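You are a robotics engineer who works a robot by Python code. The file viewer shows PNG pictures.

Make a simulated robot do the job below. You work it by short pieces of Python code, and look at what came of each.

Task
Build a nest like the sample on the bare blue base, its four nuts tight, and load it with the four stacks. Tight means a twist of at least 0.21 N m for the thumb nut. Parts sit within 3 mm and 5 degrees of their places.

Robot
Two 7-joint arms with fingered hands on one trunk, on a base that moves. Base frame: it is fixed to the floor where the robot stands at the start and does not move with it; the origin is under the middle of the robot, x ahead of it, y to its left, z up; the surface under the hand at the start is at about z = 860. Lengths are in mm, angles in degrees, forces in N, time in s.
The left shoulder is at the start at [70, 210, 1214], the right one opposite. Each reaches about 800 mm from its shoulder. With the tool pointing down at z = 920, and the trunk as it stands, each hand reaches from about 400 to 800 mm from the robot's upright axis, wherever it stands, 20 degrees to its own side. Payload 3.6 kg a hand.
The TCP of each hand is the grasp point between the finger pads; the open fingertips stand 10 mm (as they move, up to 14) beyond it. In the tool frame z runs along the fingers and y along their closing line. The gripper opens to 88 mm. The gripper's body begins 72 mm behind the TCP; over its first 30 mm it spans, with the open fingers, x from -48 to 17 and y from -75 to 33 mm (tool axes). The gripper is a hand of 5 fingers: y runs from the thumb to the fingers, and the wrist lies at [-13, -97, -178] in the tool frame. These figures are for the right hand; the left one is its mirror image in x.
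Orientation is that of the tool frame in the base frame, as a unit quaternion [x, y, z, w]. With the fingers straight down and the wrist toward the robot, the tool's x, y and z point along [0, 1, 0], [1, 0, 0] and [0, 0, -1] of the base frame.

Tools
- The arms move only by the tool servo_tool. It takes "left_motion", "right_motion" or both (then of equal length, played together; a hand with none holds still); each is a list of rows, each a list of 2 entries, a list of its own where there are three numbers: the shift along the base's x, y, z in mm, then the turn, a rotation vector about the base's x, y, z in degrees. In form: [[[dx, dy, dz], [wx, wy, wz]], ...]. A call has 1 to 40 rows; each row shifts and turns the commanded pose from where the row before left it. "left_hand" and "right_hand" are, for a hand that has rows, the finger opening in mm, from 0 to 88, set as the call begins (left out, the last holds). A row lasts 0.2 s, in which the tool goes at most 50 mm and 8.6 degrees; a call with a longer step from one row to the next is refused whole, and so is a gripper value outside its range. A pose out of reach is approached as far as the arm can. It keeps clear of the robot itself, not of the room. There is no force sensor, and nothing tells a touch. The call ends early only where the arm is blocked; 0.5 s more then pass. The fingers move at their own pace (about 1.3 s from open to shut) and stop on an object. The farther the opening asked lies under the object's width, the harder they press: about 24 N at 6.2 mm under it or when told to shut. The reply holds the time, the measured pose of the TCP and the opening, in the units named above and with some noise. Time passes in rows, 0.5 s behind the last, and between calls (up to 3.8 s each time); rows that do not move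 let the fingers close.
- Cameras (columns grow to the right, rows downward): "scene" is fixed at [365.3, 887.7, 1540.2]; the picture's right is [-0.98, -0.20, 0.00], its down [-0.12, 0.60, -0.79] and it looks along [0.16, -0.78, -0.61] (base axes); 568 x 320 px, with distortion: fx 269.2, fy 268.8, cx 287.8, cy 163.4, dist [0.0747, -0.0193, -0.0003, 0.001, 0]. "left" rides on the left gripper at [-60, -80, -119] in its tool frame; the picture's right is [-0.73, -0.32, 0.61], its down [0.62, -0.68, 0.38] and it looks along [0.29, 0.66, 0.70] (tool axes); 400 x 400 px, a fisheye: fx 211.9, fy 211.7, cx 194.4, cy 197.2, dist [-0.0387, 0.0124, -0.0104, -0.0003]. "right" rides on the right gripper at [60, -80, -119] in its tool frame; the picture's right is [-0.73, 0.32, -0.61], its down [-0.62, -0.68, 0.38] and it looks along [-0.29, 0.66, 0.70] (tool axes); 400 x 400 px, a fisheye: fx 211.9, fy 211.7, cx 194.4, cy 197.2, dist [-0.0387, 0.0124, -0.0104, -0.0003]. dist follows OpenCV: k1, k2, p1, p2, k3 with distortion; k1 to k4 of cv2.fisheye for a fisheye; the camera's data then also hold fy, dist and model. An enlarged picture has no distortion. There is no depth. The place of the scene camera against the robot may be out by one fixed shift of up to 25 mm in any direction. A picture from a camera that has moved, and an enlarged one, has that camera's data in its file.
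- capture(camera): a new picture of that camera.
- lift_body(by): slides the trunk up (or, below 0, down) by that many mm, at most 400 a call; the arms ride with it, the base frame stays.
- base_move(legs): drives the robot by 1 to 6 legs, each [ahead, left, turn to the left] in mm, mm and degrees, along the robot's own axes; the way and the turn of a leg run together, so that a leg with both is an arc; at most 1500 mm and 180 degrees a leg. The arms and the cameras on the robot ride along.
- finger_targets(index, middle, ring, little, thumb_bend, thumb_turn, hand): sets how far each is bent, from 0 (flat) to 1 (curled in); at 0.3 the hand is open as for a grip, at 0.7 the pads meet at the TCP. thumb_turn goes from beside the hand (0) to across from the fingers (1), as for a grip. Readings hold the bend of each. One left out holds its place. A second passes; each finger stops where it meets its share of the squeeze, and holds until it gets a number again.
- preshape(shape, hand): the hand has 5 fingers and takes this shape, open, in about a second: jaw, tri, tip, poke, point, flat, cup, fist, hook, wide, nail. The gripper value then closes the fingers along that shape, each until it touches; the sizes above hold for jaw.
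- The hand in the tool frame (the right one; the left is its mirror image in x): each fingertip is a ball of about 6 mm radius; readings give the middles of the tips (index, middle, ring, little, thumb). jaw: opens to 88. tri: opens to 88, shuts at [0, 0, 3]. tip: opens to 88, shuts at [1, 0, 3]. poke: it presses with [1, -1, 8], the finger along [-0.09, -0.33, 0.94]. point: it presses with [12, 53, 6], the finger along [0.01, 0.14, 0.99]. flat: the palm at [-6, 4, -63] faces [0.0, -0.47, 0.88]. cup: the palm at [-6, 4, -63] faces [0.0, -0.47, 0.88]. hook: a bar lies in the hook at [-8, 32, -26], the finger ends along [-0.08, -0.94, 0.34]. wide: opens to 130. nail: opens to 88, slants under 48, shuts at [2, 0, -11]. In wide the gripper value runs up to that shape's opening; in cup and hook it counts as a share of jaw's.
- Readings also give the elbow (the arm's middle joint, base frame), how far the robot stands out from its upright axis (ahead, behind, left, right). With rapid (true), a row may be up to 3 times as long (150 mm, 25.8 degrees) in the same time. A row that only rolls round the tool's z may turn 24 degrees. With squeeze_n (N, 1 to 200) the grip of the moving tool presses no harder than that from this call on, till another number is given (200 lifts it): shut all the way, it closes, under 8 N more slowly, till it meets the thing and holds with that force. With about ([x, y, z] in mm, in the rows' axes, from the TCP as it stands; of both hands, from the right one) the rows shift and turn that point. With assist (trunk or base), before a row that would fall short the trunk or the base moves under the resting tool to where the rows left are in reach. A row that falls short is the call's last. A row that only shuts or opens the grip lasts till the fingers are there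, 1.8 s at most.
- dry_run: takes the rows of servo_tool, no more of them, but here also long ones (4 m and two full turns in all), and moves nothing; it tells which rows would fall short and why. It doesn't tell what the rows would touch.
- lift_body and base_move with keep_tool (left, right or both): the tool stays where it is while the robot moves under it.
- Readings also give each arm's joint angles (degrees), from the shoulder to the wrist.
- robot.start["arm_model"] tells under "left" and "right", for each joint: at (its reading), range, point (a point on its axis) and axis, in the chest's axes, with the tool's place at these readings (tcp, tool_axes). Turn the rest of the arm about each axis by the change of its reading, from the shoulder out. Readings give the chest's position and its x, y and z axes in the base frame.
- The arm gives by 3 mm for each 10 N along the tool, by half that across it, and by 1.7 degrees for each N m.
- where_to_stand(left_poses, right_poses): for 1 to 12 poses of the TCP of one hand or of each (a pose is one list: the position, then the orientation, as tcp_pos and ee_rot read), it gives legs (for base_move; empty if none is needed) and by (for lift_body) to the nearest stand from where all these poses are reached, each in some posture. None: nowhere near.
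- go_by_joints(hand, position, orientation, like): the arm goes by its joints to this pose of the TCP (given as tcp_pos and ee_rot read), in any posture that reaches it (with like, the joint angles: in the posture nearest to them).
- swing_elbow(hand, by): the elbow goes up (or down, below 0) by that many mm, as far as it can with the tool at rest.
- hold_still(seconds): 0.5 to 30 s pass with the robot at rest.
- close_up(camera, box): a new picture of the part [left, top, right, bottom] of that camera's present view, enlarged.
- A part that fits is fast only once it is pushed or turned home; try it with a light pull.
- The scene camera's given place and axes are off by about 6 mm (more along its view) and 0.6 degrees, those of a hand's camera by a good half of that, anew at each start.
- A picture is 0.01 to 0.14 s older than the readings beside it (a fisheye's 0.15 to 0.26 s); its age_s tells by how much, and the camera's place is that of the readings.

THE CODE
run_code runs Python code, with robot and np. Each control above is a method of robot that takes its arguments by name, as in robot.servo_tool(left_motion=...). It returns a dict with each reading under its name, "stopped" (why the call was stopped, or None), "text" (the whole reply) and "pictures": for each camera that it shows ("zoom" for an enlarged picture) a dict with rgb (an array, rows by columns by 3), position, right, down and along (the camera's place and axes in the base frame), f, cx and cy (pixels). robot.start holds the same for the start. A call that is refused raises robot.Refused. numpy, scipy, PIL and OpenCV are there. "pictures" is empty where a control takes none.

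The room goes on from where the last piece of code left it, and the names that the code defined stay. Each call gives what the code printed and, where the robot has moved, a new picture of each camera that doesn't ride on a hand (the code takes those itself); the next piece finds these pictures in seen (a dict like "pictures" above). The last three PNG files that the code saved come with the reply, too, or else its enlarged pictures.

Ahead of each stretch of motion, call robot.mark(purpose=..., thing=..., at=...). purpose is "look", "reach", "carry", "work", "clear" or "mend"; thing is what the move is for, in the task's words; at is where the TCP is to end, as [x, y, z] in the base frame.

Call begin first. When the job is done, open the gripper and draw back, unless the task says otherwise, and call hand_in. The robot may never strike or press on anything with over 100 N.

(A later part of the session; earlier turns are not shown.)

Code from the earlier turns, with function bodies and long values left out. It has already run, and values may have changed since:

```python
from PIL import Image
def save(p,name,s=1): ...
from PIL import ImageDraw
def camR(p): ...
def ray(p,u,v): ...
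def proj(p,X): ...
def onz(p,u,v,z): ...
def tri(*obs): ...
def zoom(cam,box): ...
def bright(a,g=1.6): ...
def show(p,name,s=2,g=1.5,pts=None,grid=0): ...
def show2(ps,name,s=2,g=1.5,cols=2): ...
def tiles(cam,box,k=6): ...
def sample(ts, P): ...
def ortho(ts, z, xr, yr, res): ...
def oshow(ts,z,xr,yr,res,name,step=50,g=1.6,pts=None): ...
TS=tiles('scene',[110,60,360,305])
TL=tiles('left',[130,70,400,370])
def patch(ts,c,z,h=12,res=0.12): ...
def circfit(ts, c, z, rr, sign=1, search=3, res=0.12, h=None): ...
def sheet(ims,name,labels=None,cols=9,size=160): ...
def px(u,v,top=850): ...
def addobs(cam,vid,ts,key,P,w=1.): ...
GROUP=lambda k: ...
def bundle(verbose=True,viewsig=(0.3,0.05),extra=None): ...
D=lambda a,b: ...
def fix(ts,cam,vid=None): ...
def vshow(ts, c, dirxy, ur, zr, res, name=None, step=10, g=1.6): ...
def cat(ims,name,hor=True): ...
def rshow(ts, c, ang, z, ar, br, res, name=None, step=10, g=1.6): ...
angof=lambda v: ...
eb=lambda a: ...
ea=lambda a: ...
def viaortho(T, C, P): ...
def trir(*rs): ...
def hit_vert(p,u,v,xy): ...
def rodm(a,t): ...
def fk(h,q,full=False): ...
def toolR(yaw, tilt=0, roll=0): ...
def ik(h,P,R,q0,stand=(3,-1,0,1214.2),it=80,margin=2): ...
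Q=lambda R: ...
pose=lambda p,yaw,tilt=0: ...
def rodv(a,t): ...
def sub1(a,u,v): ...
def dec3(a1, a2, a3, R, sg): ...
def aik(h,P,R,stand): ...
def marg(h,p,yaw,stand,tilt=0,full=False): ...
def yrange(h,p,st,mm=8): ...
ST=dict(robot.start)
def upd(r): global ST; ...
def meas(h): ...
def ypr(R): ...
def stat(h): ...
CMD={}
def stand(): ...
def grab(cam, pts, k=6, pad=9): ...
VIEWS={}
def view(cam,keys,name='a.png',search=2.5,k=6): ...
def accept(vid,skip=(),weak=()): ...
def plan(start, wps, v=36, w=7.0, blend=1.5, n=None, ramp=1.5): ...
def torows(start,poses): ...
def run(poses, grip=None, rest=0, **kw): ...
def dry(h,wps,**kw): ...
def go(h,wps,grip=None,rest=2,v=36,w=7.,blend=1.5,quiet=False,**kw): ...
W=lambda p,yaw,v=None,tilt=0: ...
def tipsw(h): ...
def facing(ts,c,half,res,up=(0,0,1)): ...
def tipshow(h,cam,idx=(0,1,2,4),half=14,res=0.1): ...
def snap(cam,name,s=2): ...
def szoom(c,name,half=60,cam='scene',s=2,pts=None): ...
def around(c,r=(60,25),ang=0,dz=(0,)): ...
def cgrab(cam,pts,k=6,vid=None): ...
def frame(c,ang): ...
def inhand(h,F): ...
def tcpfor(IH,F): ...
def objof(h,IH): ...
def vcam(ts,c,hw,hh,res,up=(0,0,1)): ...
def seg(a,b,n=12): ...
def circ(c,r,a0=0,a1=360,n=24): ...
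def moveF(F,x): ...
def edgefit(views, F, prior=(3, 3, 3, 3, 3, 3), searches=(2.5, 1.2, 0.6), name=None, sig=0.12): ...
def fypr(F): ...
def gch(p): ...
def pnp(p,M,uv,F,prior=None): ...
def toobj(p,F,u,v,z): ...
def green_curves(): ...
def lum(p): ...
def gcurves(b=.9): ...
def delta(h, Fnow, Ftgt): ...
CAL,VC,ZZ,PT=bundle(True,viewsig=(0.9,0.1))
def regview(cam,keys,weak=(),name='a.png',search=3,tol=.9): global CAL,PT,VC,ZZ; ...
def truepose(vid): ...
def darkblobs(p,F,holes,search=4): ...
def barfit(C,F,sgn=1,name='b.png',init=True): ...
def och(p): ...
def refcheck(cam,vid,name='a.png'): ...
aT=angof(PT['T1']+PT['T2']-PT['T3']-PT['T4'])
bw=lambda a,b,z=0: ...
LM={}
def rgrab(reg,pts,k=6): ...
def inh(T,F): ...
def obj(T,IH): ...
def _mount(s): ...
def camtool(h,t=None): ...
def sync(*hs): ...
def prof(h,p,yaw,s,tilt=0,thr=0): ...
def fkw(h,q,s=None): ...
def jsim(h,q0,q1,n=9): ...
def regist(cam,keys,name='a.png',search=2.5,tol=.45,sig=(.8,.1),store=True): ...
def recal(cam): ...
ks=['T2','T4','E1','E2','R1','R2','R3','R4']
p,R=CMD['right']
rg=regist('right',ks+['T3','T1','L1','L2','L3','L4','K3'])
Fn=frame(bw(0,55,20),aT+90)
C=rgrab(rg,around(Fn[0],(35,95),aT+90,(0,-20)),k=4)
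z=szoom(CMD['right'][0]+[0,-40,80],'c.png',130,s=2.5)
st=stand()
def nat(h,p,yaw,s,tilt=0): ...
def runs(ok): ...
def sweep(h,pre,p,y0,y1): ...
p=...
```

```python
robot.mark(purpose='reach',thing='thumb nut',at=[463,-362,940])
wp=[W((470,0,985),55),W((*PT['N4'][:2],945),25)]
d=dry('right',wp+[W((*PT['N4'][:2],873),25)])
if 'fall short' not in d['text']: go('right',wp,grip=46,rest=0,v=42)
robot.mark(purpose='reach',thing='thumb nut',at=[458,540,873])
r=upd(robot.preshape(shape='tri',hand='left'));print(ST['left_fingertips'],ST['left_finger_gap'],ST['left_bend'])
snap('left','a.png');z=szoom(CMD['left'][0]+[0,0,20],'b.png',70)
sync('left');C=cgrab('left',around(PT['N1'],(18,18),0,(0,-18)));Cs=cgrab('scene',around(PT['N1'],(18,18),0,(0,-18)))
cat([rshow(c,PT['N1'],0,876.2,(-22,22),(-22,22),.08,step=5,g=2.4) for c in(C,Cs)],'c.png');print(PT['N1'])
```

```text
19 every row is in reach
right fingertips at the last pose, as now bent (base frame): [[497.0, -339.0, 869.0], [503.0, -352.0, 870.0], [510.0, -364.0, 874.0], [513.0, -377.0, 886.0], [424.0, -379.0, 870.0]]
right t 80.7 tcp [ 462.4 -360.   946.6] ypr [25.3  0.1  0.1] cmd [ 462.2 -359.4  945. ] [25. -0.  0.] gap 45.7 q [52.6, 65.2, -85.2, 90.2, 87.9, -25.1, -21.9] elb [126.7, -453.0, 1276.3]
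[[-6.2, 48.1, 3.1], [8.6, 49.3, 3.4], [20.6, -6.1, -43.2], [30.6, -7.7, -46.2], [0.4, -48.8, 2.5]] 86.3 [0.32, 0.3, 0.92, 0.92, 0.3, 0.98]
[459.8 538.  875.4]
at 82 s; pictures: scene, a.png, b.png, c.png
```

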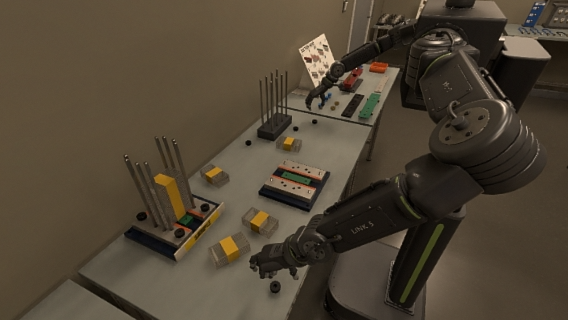

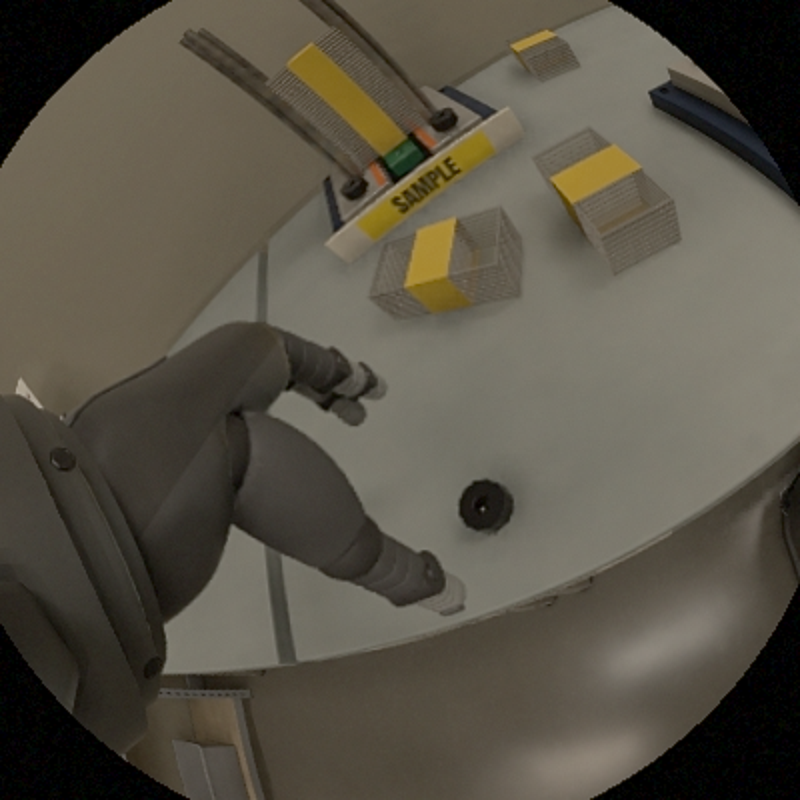

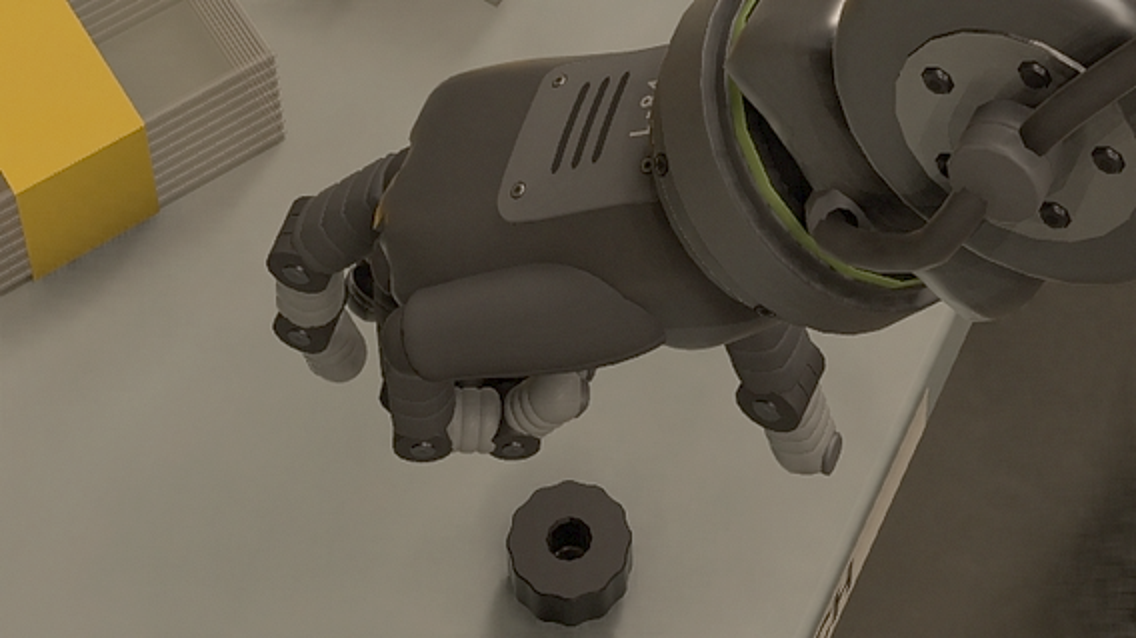

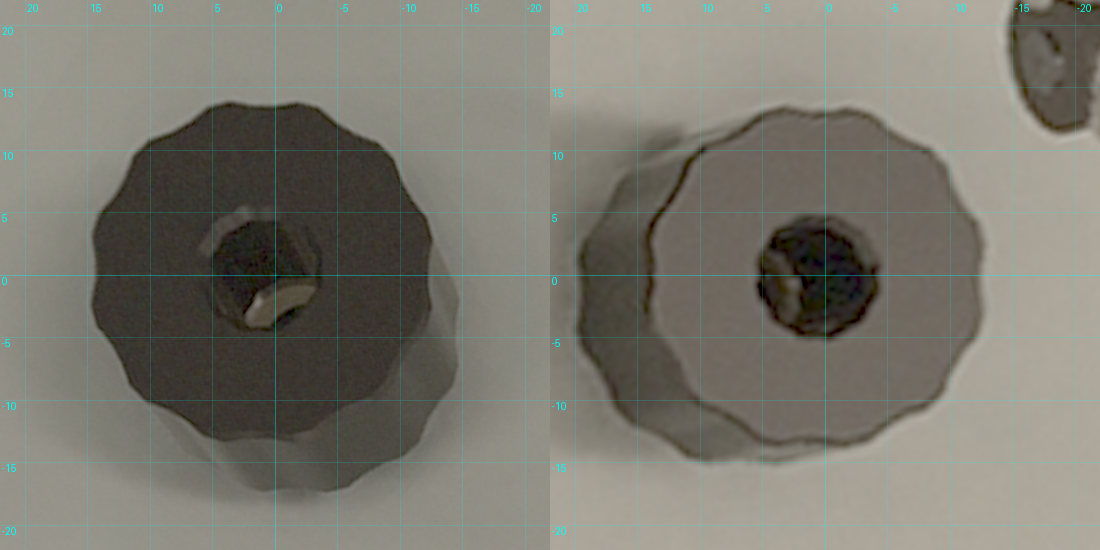

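```python
pN=np.array([460.1,539.0,872.5])-.7*eb(-5)-.5*ea(-5)
go('left',[W(pN+[0,0,25],-5,20),W(pN,-5,12)],grip=42,rest=1,blend=1);print(ST['left_fingertips'])
go('left',[W(pN,-5)],grip=0,rest=0,squeeze_n=12);print(ST['left_fingertips'],ST['left_bend'])
robot.mark(purpose='carry',thing='thumb nut',at=[418,202,922])
pT=LM['T3'][0];y0=10
wp=[W(pN+[0,0,30],-5,15),W(pN+[-5,-60,80],-2),W((pT[0]+3,pT[1]+25,950),y0-1),W((*pT[:2],pT[2]+14+7),y0,12)]
d=dry('left',wp)
if 'fall short' not in d['text']:
    go('left',wp,rest=4);print(ST['left_fingertips'])
    rg=regist('left',['T4','T2','T1','E1','E2','R1','R2','R3','R4','L1','L2','L3','L4','K3','K4']);snap('left','b.png');z=szoom(pT,'c.png',45)
```

```text
left t 84.0 tcp [461.  537.9 872.2] ypr [-4.9 -0.2 -0. ] cmd [459.5 538.3 872.5] [-5. -0.  0.] gap 41.6 q [69.5, 86.2, -143.0, 84.6, 100.2, 20.0, 1.3] elb [271.0, 534.4, 1326.5]
[[-7.1, 27.2, 2.8], [7.1, 27.5, 3.2], [20.8, -6.3, -47.4], [30.0, -6.9, -52.0], [0.9, -26.6, 2.9]]
left t 85.4 tcp [461.  538.1 872.5] ypr [-4.9 -0.2 -0. ] cmd [459.5 538.3 872.5] [-5. -0.  0.] gap 21.5 q [69.6, 86.2, -143.0, 84.6, 100.3, 19.9, 1.2] elb [272.6, 534.3, 1325.8]
[[-7.2, 16.4, 3.5], [6.9, 17.1, 2.8], [21.4, -6.5, -47.8], [30.5, -7.2, -53.5], [0.6, -18.4, 3.1]] [0.6, 0.6, 0.96, 0.97, 0.6, 1.0]
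16 left hand would fall short: row 10, 11, 12, 13, 14, 15 (row 10: joint 1, 5 at its end (1 is at the shoulder); short by 37.0 mm and 2.0 degrees; another posture of the arm reaches the last pose; with assist the robot looks for a place from which the rows are in reach)
left fingertips at the last pose, as now bent (base frame): [[436.0, 197.0, 927.0], [435.0, 211.0, 927.0], [410.0, 221.0, 978.0], [407.0, 229.0, 984.0], [401.0, 198.0, 927.0]]
at 85 s; pictures: scene
```

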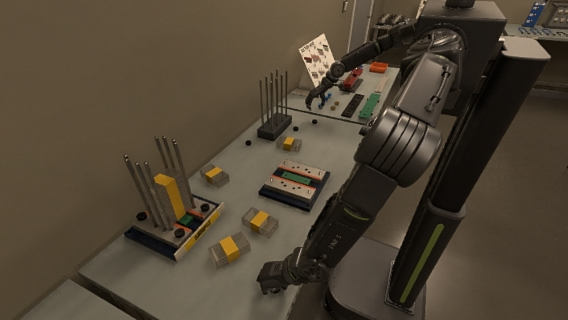

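```python
def dryp(h,ps):
    r=robot.dry_run(**{h+'_motion':torows(CMD[h],[p[:2] for p in ps])});return r['text'].split('\n')[0][:230]
for ym,y0 in[(-20,-20),(-40,-40),(-50,-10),(-60,-60),(-50,10)]:
    wp=[W(pN+[0,0,30],-5,15),W(pN+[0,-120,80],ym*.6),W((pT[0]+3,pT[1]+60,950),ym),W((*pT[:2],930),y0)]
    ps=wp+[W((*pT[:2],920),y) for y in list(np.arange(y0-20,-241,-20))+list(np.arange(-220,41,20))]
    print(ym,y0,len(ps),dryp('left',ps))
```

```text
-20 -20 29 left hand would fall short: row 3, 4, 5, 6, 7, 8, 9, 10, 11, 12, 13, 14, 15, 16, 17, 18, 19, 20, 21, 22, 23, 24, 25, 26, 27, 28, 29 (row 3: joint 1, 5 at its end (1 is at the shoulder); short by 46.0 mm and 2.0 degrees; another po
-40 -40 28 left hand would fall short: row 3, 4, 5, 6, 7, 8, 9, 10, 11, 12, 13, 14, 15, 16, 17, 18, 19, 20, 21, 22, 23, 24, 25, 26, 27, 28 (row 3: joint 1 at its end (1 is at the shoulder); short by 17.0 mm and 2.0 degrees; another posture o
-50 -10 29 left hand would fall short: row 3, 4, 5, 6, 7, 8, 9, 10, 11, 12, 13, 14, 15, 16, 17, 18, 19, 20, 21, 22, 23, 24, 25, 26, 27, 28, 29 (row 3: joint 1 at its end (1 is at the shoulder); short by 6.0 mm and 1.0 degrees; another postur
-60 -60 27 every row is in reach
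-50 10 30 left hand would fall short: row 3, 4, 5, 6, 7, 8, 9, 10, 11, 12, 13, 14, 15, 16, 17, 18, 19, 20, 21, 22, 23, 24, 25, 26, 27, 28, 29, 30 (row 3: joint 1 at its end (1 is at the shoulder); short by 6.0 mm and 1.0 degrees; another po
at 85 s; pictures: scene
```

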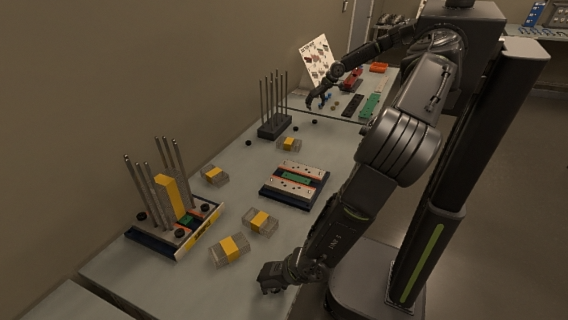

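```python
y0=-60
wp=[W(pN+[0,0,30],-10,15),W(pN+[5,-110,80],-52),W((pT[0]+3,pT[1]+35,952),-62),W((*pT[:2],pT[2]+14+7),y0,12)]
d=dry('left',wp)
if 'fall short' not in d['text']:
    go('left',wp,rest=4);print(ST['left_fingertips'])
    rg=regist('left',['T4','T2','T1','E1','E2','R1','R2','R3','R4','L1','L2','L3','L4','K3','K4']);snap('left','b.png');z=szoom(pT,'c.png',45)
```

```text
19 every row is in reach
left fingertips at the last pose, as now bent (base frame): [[421.0, 183.0, 927.0], [434.0, 190.0, 927.0], [435.0, 216.0, 978.0], [442.0, 222.0, 984.0], [410.0, 216.0, 927.0]]
left t 91.0 tcp [419.  199.7 930.4] ypr [-60.1  -0.1   0. ] cmd [418.1 202.4 929.9] [-60.  -0.   0.] gap 20.1 q [-22.8, 54.2, -15.2, 123.8, -132.2, 43.8, 165.4] elb [184.7, 494.9, 1181.7]
[[-6.8, 12.6, 3.2], [7.8, 17.1, 3.9], [20.8, -4.6, -55.1], [30.6, -5.6, -58.9], [0.4, -16.2, 2.4]]
reg left [0.01, -0.1, -0.6, 0.02, -0.04, 0.02] {'T4': 0.03, 'T2': 0.12, 'E2': 0.21, 'R1': 0.13, 'R2': 0.18, 'R3': 0.21, 'R4': 0.25, 'K3': 0.07, 'K4': 0.39}
at 91 s; pictures: scene, a.png, b.png, c.png
```

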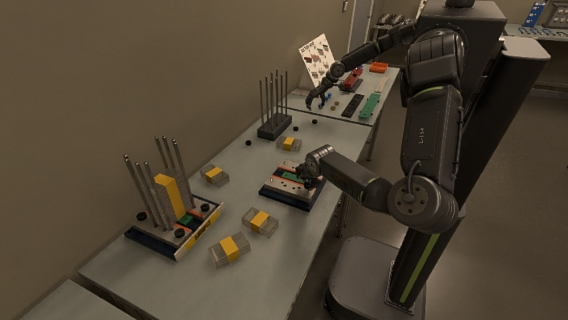

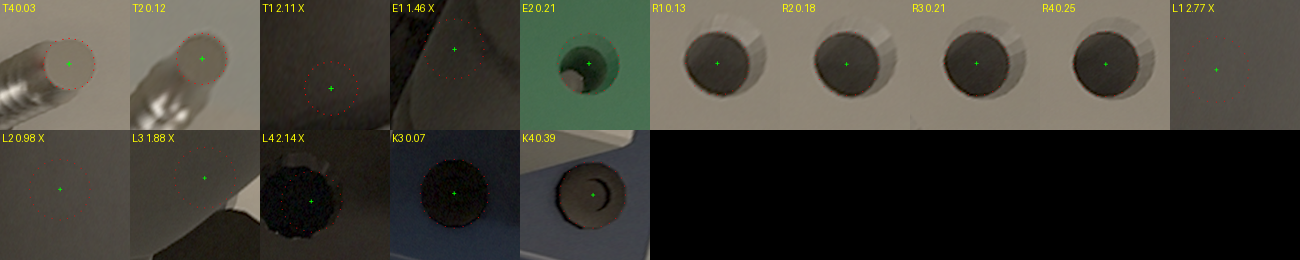

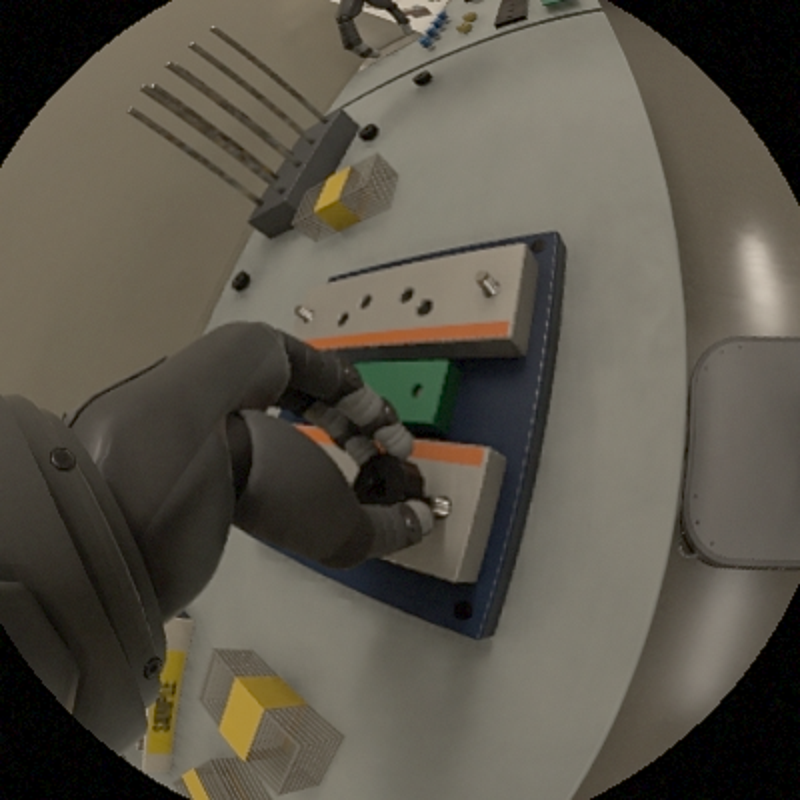

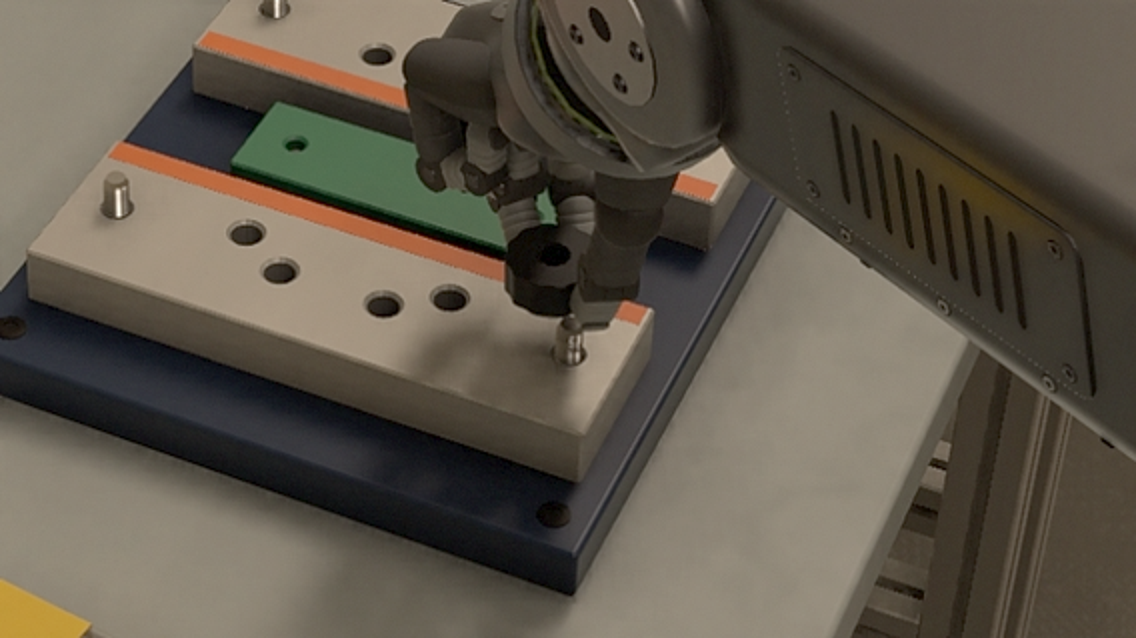

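```python
T=rg['tool'];c0=T[0]+T[1]@[2,0,-3];print(T[0],c0)
def nutviews(rg,c0,name='a.png',half=22,res=.075,F=None):
    C=rgrab(rg,around(c0,(16,16),0,(0,-15)));Cs=cgrab('scene',around(c0,(16,16),0,(0,-15)))
    P=[vcam(c,c0-[0,0,5],half,half,res) for c in(C,Cs)];return P
def nutshow(P,F=None,name='a.png',g=2.6):
    ims=[]
    for p in P:
        im=Image.fromarray(bright(p['rgb'],g));d=ImageDraw.Draw(im)
        if F is not None:
            for pts in(circ((0,0,0),13.5,n=48),circ((0,0,0),5.0),circ((0,0,-12),13.5,n=48)):
                for u in proj(p,F[0]+pts@F[1].T): d.ellipse([u[0]-1,u[1]-1,u[0]+1,u[1]+1],fill=(255,0,0))
        ims.append(im)
    cat(ims,name)
PN=nutviews(rg,c0);nutshow(PN)
```

```text
[419.2 197.9 930.6] [420.9 198.9 933.6]
at 91 s; pictures: a.png
```

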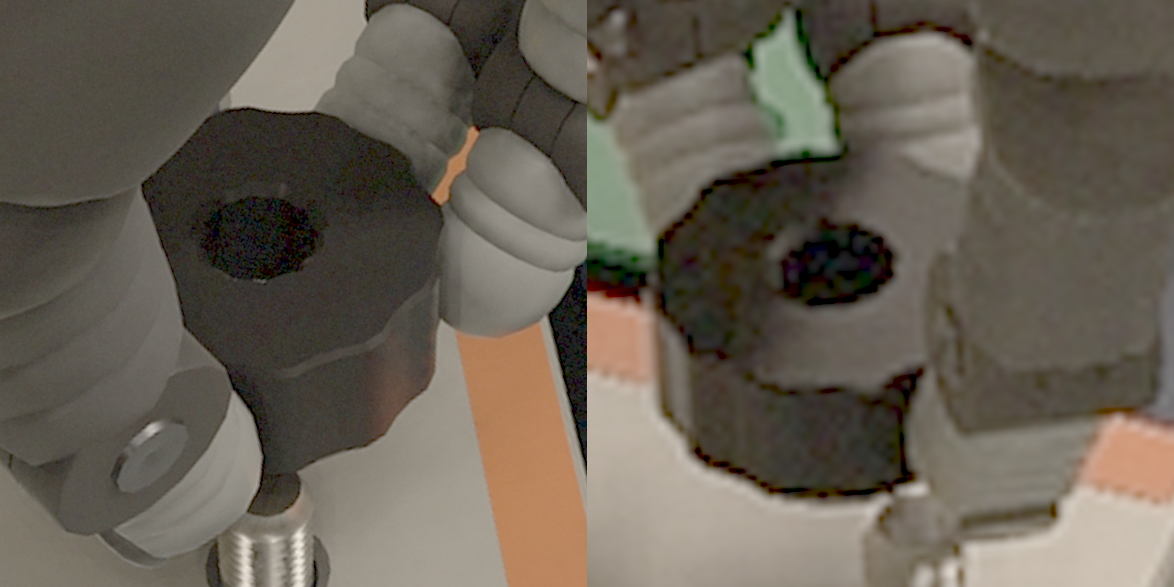

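```python
X,e=tri((PN[0],262,236),(PN[1],249,264));print(X,e,LM['T3'][0]);Fn=frame(X+[0,0,.6],0)
def nutfit(P,F,arcs,name='a.png'):
    V=[]
    for p,ar in zip(P,arcs): V.append((p,lum(p),[(circ((0,0,z),r,a0,a1,max(6,int(abs(a1-a0)/7))),0) for r,z,a0,a1 in ar]))
    return edgefit(V,F,searches=(1.2,.9),prior=(2,2,2,10,10,.1),sig=.3)
nutshow(PN,Fn)
```

```text
[424.1 200.2 932.3] [0.1 0.1] [418.1 202.4 908.9]
at 91 s; pictures: a.png
```

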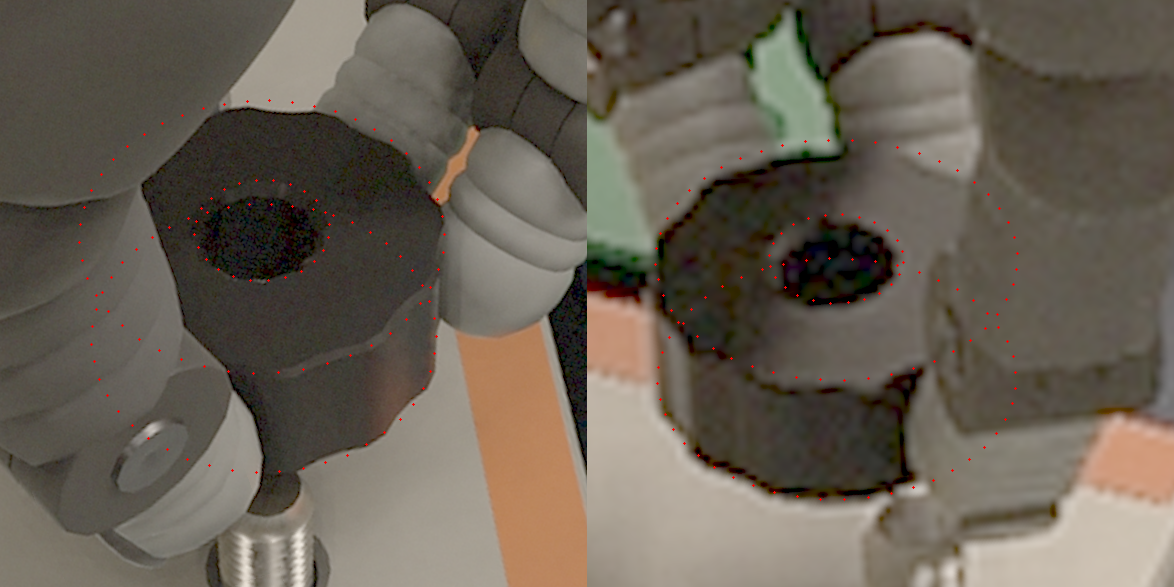

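```python
Fn=frame(X,0);IH=inh(rg['tool'],Fn);CMD['left']=rg['tool'];print(IH[0]);NH=17.6
t1=tcpfor(IH,frame(LM['T3'][0]+[0,0,NH+1.5],0))
go('left',[(t1[0],t1[1],3)],rest=3,blend=1)
ks=['T4','T2','E2','R1','R2','R3','R4','K3','K4']
def nuthole(PN,F):
    ob=[]
    for p in PN:
        P,r,s,im=circfit([p],F[0],F[0][2],(3.8,4.8),1,search=3);ob.append((p,*proj(p,P)[0]))
    return tri(*ob)
rg=regist('left',ks,name=None);Fn=obj(rg['tool'],IH);PN=nutviews(rg,Fn[0]);X,e=nuthole(PN,Fn);print(Fn[0],X,e,LM['T3'][0]);nutshow(PN,frame(X,0))
```

```text
[ 5.4  0.5 -1.7]
left t 92.5 tcp [413.4 202.3 927.3] ypr [-60.1  -0.2   0.1] cmd [413.2 200.1 926.2] [-60.1  -0.1  -0. ] gap 21.1 q [-26.6, 48.5, -9.9, 123.7, -131.5, 47.1, 159.1] elb [159.8, 481.1, 1167.2]
reg left [0.08, -0.2, 0.08, 0.09, -0.01, -0.05] {'T4': 0.05, 'T2': 0.15, 'E2': 0.13, 'R1': 0.04, 'R2': 0.1, 'R3': 0.25, 'R4': 0.28, 'K3': 0.03, 'K4': 0.34}
[417.6 202.9 928.3] [417.4 203.3 928.9] [0. 0.] [418.1 202.4 908.9]
at 93 s; pictures: scene, a.png
```

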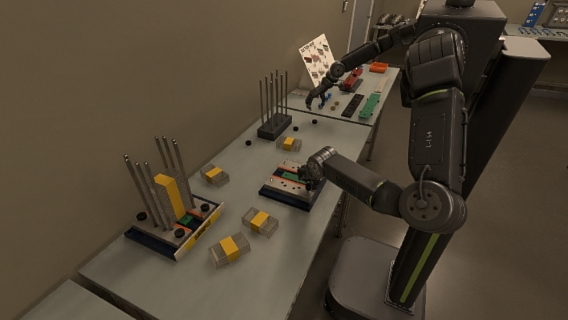

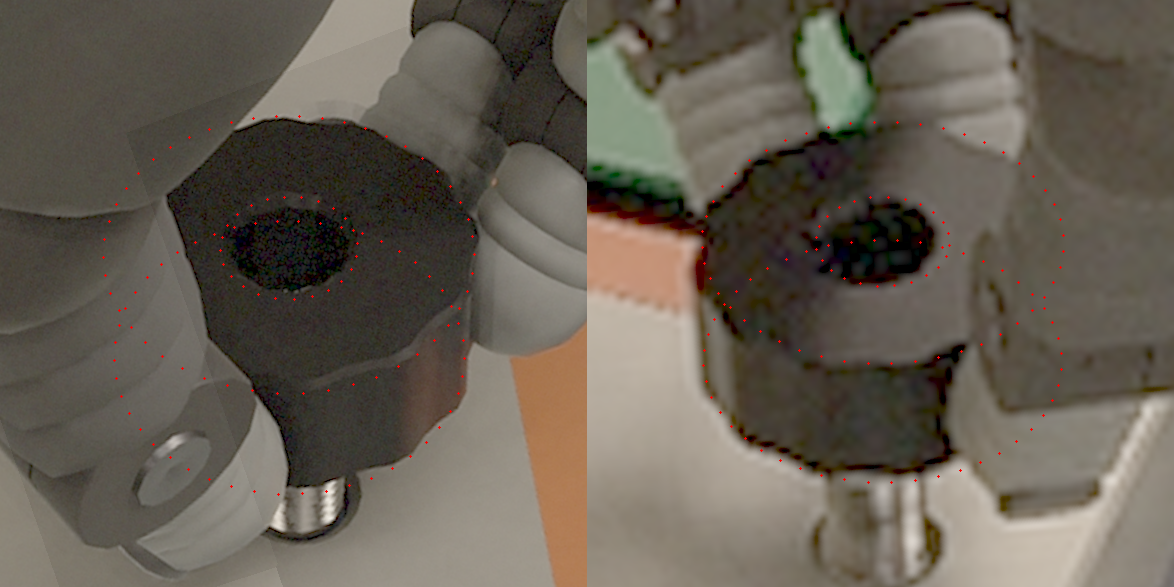

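```python
Fn=frame(X,0);IH=inh(rg['tool'],Fn);CMD['left']=rg['tool']
t1=tcpfor(IH,frame(LM['T3'][0]+[0,0,NH+1.],0));t2=(t1[0]-[0,0,7],t1[1])
go('left',[(t1[0],t1[1],1.5),(t2[0],t2[1],2.5)],rest=3,blend=.5)
rg=regist('left',ks,name=None);Fn=obj(rg['tool'],IH);PN=nutviews(rg,Fn[0]);X,e=nuthole(PN,Fn);print(rg['tool'][0],Fn[0],X,e,LM['T3'][0]);nutshow(PN,frame(X,0));print(ST['left_fingertips'])
```

```text
left t 94.4 tcp [413.9 202.  917.5] ypr [-60.1  -0.2   0.1] cmd [413.4 199.7 918.1] [-60.1  -0.2  -0. ] gap 21.1 q [-26.9, 44.4, -8.0, 122.2, -131.3, 49.1, 154.9] elb [147.7, 468.2, 1154.1]
reg left [-1.39, -1.57, -0.03, -0.03, -0.01, 0.03] {'T4': 0.05, 'T2': 0.12, 'E2': 0.16, 'R1': 0.06, 'R2': 0.08, 'R3': 0.24, 'R4': 0.3, 'K3': 0.09, 'K4': 0.33}
[413.2 200.4 917.8] [417.9 203.1 920.1] [418.2 203.  919.7] [0.1 0.1] [418.1 202.4 908.9]
[[-6.6, 12.7, 2.0], [7.3, 17.2, 2.9], [20.8, -4.6, -55.1], [30.6, -5.6, -58.9], [0.4, -16.2, 2.4]]
at 94 s; pictures: scene, a.png
```

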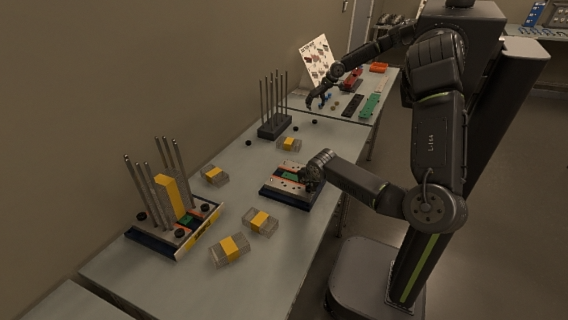

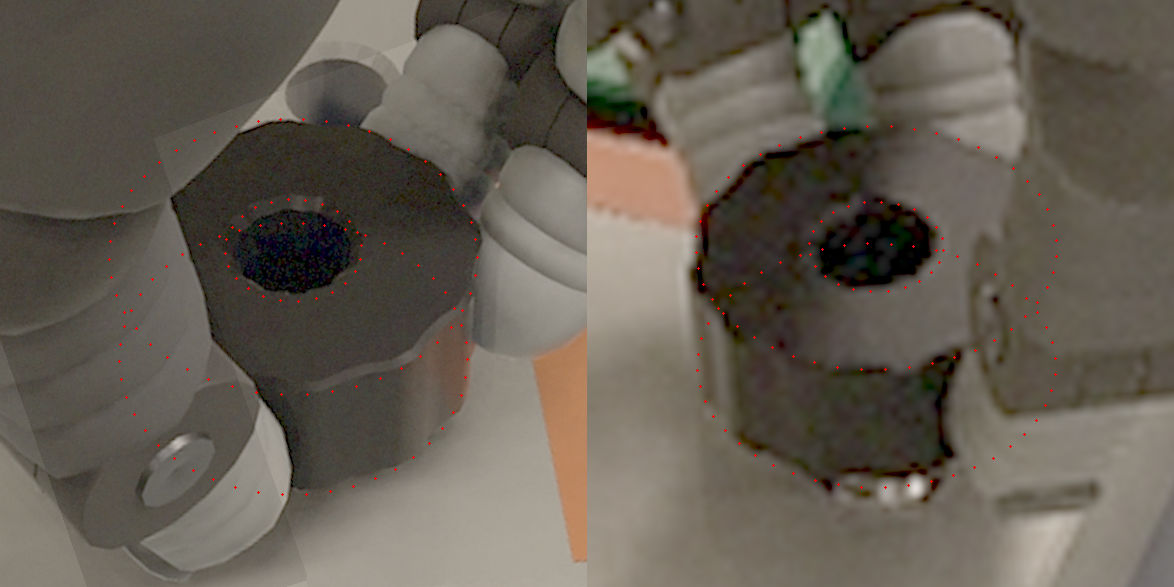

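```python
p,R=CMD['left'];go('left',[(p+[0,-.3,-3.5],R,2)],rest=3,blend=.5)
rg=regist('left',ks,name=None);Fn=obj(rg['tool'],IH);PN=nutviews(rg,Fn[0]);X,e=nuthole(PN,Fn);print(rg['tool'][0],Fn[0],X,e,LM['T3'][0]);nutshow(PN,frame(X,0));print(ST['left_fingertips'])
# sample nut top heights, for comparison
for c in [(765,460),(738,352)]:
    Cl=VIEWS['L0']['C'] if 'L0' in VIEWS else None
CS=fix(TS,'scene');CL=fix(TL,'left','L0')
cat([rshow(c,(738,352),aT,914.6,(-25,25),(-25,25),.09,step=5,g=2.2) for c in(CS,CL)],'b.png')
```

```text
left t 95.7 tcp [414.8 200.9 916.3] ypr [-60.1  -0.1   0.1] cmd [413.4 199.4 914.6] [-60.1  -0.2  -0. ] gap 21.5 q [-26.7, 44.0, -8.3, 121.8, -131.4, 48.9, 154.6] elb [150.8, 466.2, 1152.8]
reg left [-0.52, -0.3, 0.13, -0.01, -0.06, 0.0] {'T4': 0.01, 'T2': 0.12, 'E2': 0.11, 'R1': 0.14, 'R2': 0.18, 'R3': 0.17, 'R4': 0.21, 'K3': 0.07, 'K4': 0.32}
[413.2 199.8 915.7] [417.9 202.5 918.1] [417.6 202.6 918.7] [0.1 0.1] [418.1 202.4 908.9]
[[-5.7, 13.0, 2.5], [7.1, 15.8, 2.1], [20.8, -4.6, -55.1], [30.6, -5.6, -58.9], [0.2, -16.7, 2.1]]
at 96 s; pictures: scene, a.png, b.png
```

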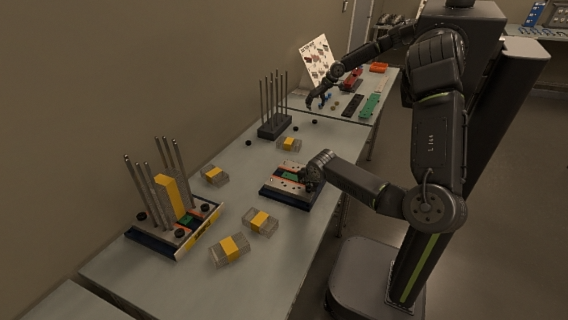

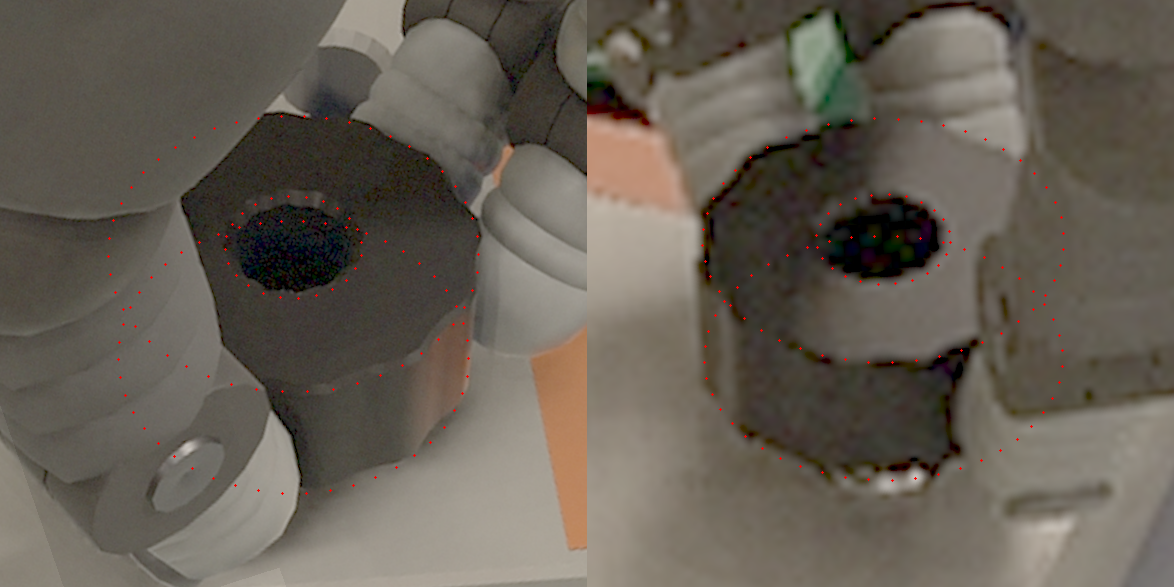

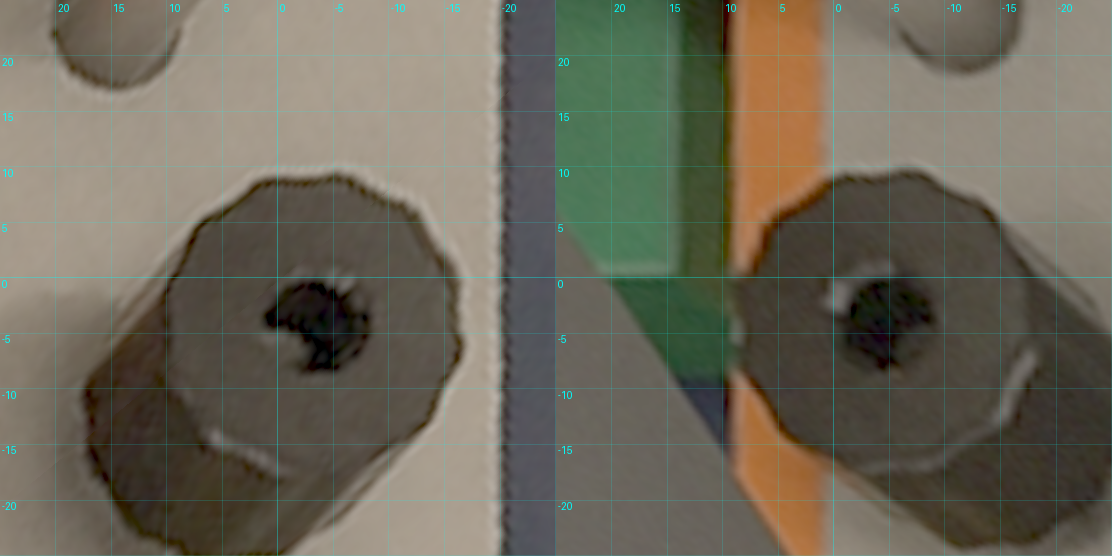

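```python
def arc(T,axis,dyaw,step,dz=0):
    n=int(np.ceil(abs(dyaw)/step));out=[]
    for i in range(1,n+1):
        Rz=rodm(np.array([0,0,1.]),np.radians(dyaw*i/n));a=np.array([axis[0],axis[1],0.]);out.append((a+Rz@(T[0]-a)+[0,0,dz*i/n],Rz@T[1]))
    return out
ps=arc(CMD['left'],LM['T3'][0],-170,8.5,-.5)
print(dryp('left',ps))
robot.mark(purpose='work',thing='thumb nut',at=[418,202,914])
run({'left':ps},rest=2);stat('left');print(ST['left_fingertips'])
ALLK=['T4','T2','T1','E1','E2','R1','R2','R3','R4','L1','L2','L3','L4','K1','K2','K3','K4']
rg=regist('left',ALLK,name='b.png');Fn=frame(X,0);PN=nutviews(rg,Fn[0]);X,e=nuthole(PN,Fn);print(rg['tool'][0],X,e);nutshow(PN,frame(X,0));snap('left','c.png')
```

```text
every row is in reach
left t 100.3 tcp [423.9 207.1 914.7] ypr [130.   -0.1  -0.1] cmd [422.2 206.2 914.1] [129.9  -0.2  -0. ] gap 21.8 q [82.9, 32.7, -135.0, 102.4, -86.0, 74.3, 31.4] elb [461.6, 326.1, 1306.9]
[[-5.7, 13.0, 2.5], [8.5, 17.0, 2.1], [20.8, -4.6, -55.1], [30.6, -5.6, -58.9], [0.8, -17.0, 2.0]]
reg left [0.89, 0.3, 0.58, -0.04, 0.0, 0.08] {'T4': 0.2, 'E1': 0.42, 'E2': 0.32, 'R3': 0.31, 'R4': 0.35, 'L1': 0.12, 'L2': 0.1, 'L3': 0.06, 'L4': 0.07, 'K3': 0.04}
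[422.6 206.6 914.7] [419.1 202.5 919. ] [0.5 0.5]
at 100 s; pictures: scene, b.png, a.png, c.png
```

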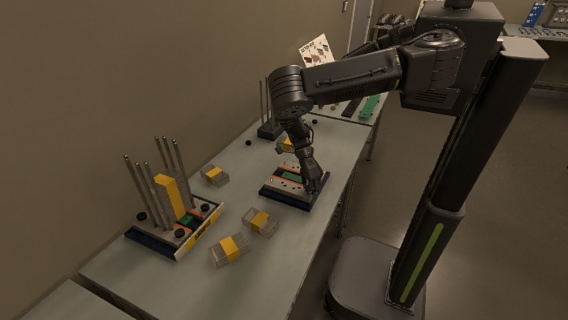

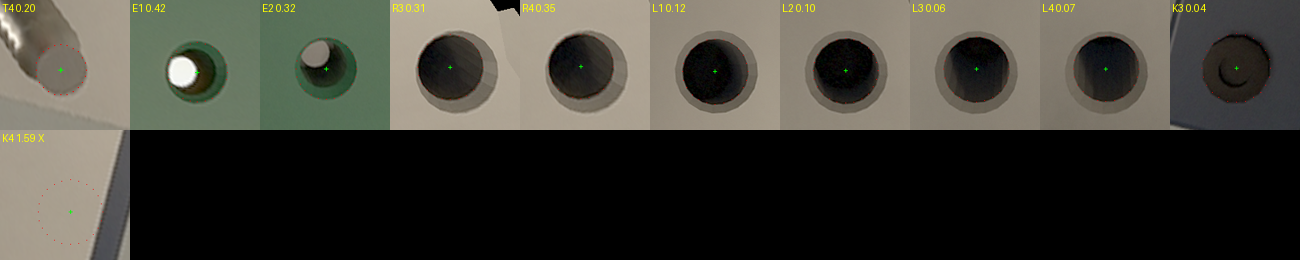

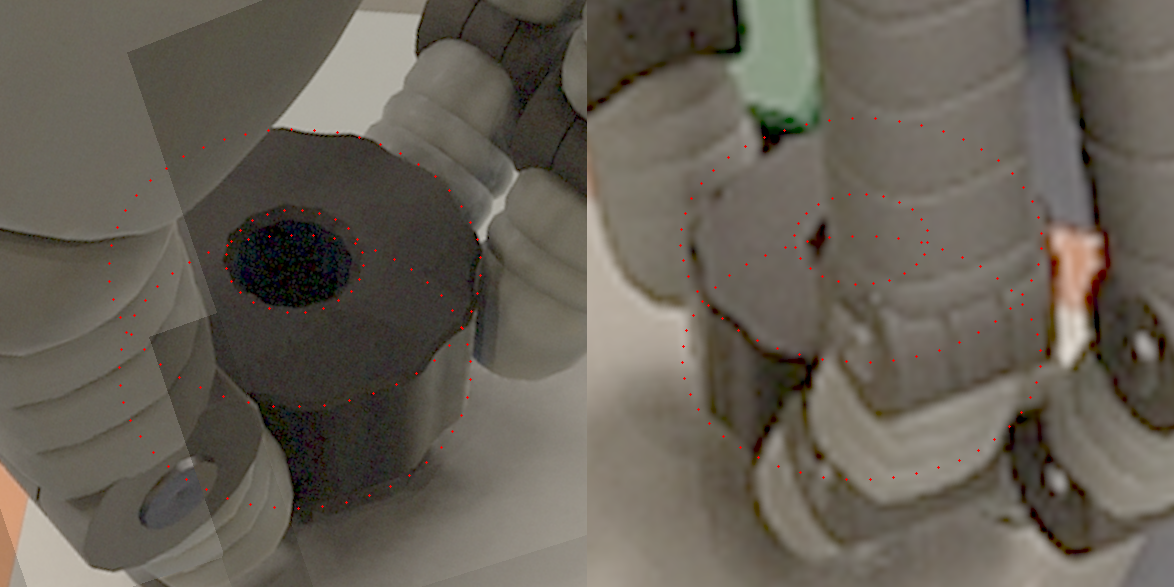

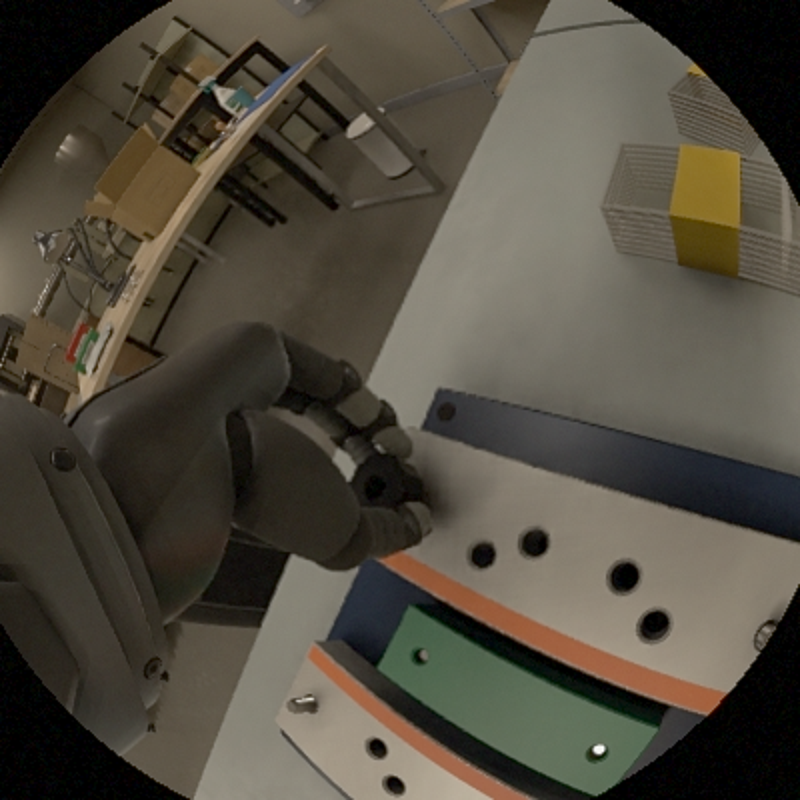

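```python
def rolls(p,y0,y1,step=23.5):
    # eased pure roll rows
    A=abs(y1-y0);n=int(np.ceil(A/step+1));w=np.ones(n);w[0]=w[-1]=.5;c=np.cumsum(w)/w.sum();return [(np.array(p,float),toolR(y0+(y1-y0)*t)) for t in c]
def nutz(k,z0,rg=None,name=None):
    # height of the nut's top on stud k, from the scene (rg None) or a hand camera
    c=np.array([*LM[k][0][:2],z0]);C=cgrab('scene',around(c,(16,16),0,(0,-15))) if rg is None else rgrab(rg,around(c,(16,16),0,(0,-15)))
    P,r,s,im=circfit(C,c,z0,(3.8,4.8),1,search=3);o=C[0]['position'];d=P-o;t=np.dot(c[:2]-o[:2],d[:2])/np.dot(d[:2],d[:2]);X=o+t*d
    im=rshow(C,c,0,X[2],(-18,18),(-18,18),.08,step=0,g=2.6);dr=ImageDraw.Draw(im);m=18/.08
    for rr in(13.6,4.4):
        for t_ in np.radians(np.arange(0,360,10)): dr.ellipse([m+rr/.08*np.cos(t_)-1,m+rr/.08*np.sin(t_)-1,m+rr/.08*np.cos(t_)+1,m+rr/.08*np.sin(t_)+1],fill=(255,0,0))
    if name: im.save(name)
    return round(X[2],2),round(float(np.linalg.norm((X-c)[:2])),2),im
CMD['left']=rg['tool'];pc=np.array([*LM['T3'][0][:2],915.5])
for top in(40,30,20):
    ps=[CMD['left']]*2+[(pc,toolR(-224))]+rolls(pc,-224,top)+rolls(pc,top,-235);print(top,dryp('left',ps))
```

```text
40 left hand would fall short: row 13, 14, 15, 16, 17, 18, 19 (row 13: joint 5, 7 at its end (1 is at the shoulder); short by 2.0 mm and 8.0 degrees; another posture of the arm reaches the last pose; with assist the robot looks for a
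30 left hand would fall short: row 13, 14, 15, 16, 17, 18 (row 13: the arm would meet the robot's body; short by 1.0 mm and 19.0 degrees; another posture of the arm reaches the last pose; with assist the robot looks for a place from 
20 left hand would fall short: row 13, 14, 15, 16, 17 (row 13: joint 5, 7 at its end (1 is at the shoulder); short by 2.0 mm and 9.0 degrees; another posture of the arm reaches the last pose; with assist the robot looks for a place f
at 100 s; pictures: scene
```

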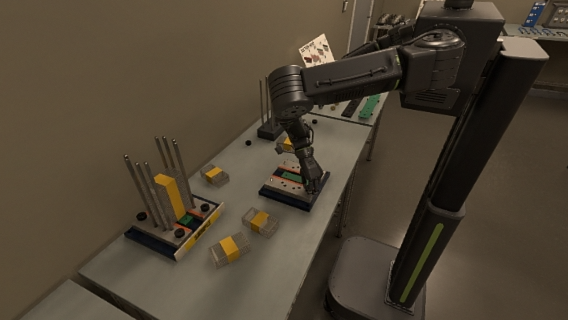

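```python
for top,bot in((-25,-245),(-30,-240),(-35,-235)):
    ps=[CMD['left']]*2+[(pc,toolR(-224))]+rolls(pc,-224,top)+rolls(pc,top,bot);t=dryp('left',ps);print(top,bot,t)
    if 'short' not in t: break
run({'left':[CMD['left']]*2+[(pc,toolR(-224))]+rolls(pc,-224,top)},{'left':40},rest=1);stat('left')
rg=regist('left',ALLK,name=None);print(rg['tool'][0],ypr(rg['tool'][1]))
a=nutz('T3',918.7);b=nutz('T3',918.7,rg);print(a[:2],b[:2]);cat([a[2],b[2]],'a.png')
```

```text
-25 -245 every row is in reach
left t 106.0 tcp [417.5 203.1 913.5] ypr [-24.9   0.1   0.2] cmd [418.1 202.4 915.5] [-25.  -0.   0.] gap 40.0 q [-32.8, 12.5, 3.6, 127.7, -163.2, 57.8, 172.5] elb [54.5, 345.8, 1096.7]
reg left [-0.58, 0.24, -0.58, -0.02, 0.05, 0.02] {'T4': 0.03, 'T2': 0.07, 'T1': 0.13, 'E1': 0.22, 'E2': 0.24, 'R1': 0.16, 'R2': 0.19, 'R3': 0.25, 'R4': 0.24, 'L1': 0.32, 'K2': 0.07, 'K3': 0.11, 'K4': 0.09}
[417.3 203.8 914.6] [-25.    0.1   0.2]
(np.float64(917.89), 0.38) (np.float64(917.61), 0.07)
at 106 s; pictures: scene, a.png
```

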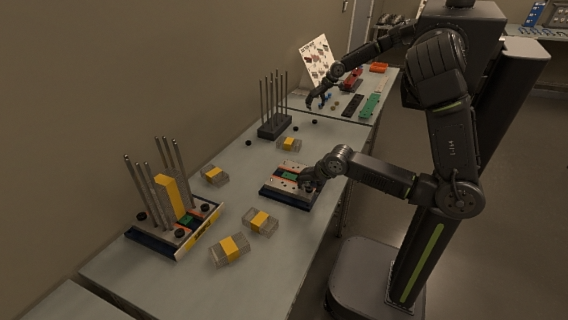

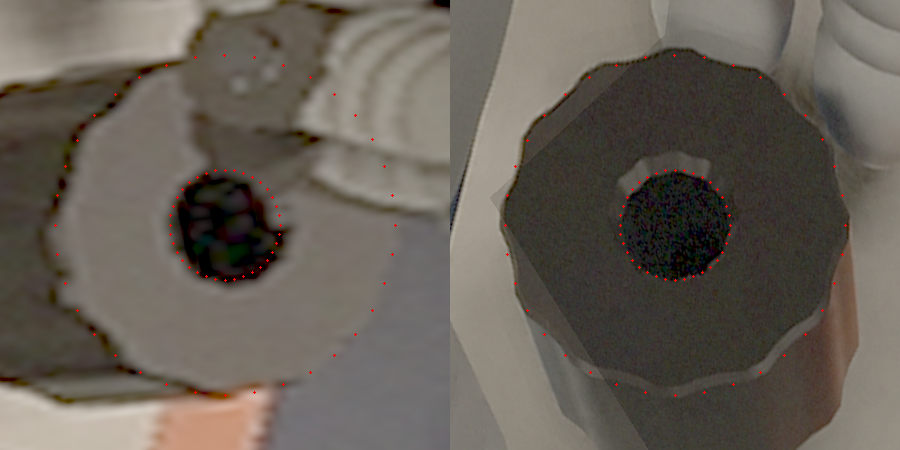

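```python
def stroke(h,k,z,top,bot,sq=12,back=None,dz=-.6,op=38,meas_=True):
    pc=np.array([*LM[k][0][:2],z]);ys=ypr(CMD[h][1])[0]
    run({h:[CMD[h]]},{h:0},squeeze_n=sq);g0=ST[h+'_finger_gap']
    p0=CMD[h][0];run({h:rolls(p0,top,bot)},rest=0);g1=ST[h+'_finger_gap'];e=camtool(h)[0]-p0
    if back is not None:
        p1=p0+[0,0,dz];run({h:[CMD[h],(p1,toolR(bot))]+rolls(p1,bot,back)},{h:op},rest=1)
    print('gap',g0,g1,'end err',e,'t',ST['time'])
top=-25;ims=[]
for i in range(2):
    stroke('left','T3',915.5,top,-245,back=-32);top=-32
    rg=regist('left',['T4','T2','R1','R2','R3','R4','K2','K3','K4'],name=None);print(rg['tool'][0]);a=nutz('T3',917-i*.7);b=nutz('T3',917-i*.7,rg);print(a[:2],b[:2]);ims+=[a[2],b[2]]
cat(ims,'a.png')
```

```text
gap 20.1 18.7 end err [-0.6  2.  -2.4] t 116.3
reg left [-0.26, -0.63, -0.09, 0.07, 0.07, 0.08] {'T4': 0.01, 'T2': 0.04, 'R1': 0.12, 'R2': 0.14, 'R3': 0.27, 'R4': 0.3, 'K2': 0.15, 'K3': 0.06, 'K4': 0.14}
[417.1 202.8 914. ]
(np.float64(917.6), 0.05) (np.float64(916.67), 0.13)
gap 19.5 18.7 end err [-0.7  1.2 -3.8] t 126.6
reg left [0.25, -0.26, 0.73, 0.04, 0.17, 0.04] {'T4': 0.07, 'T2': 0.06, 'R1': 0.08, 'R2': 0.13, 'R3': 0.29, 'R4': 0.29, 'K2': 0.15, 'K3': 0.1, 'K4': 0.09}
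[418.5 203.3 913.4]
(np.float64(916.9), 0.0) (np.float64(915.91), 0.14)
at 127 s; pictures: scene, a.png
```

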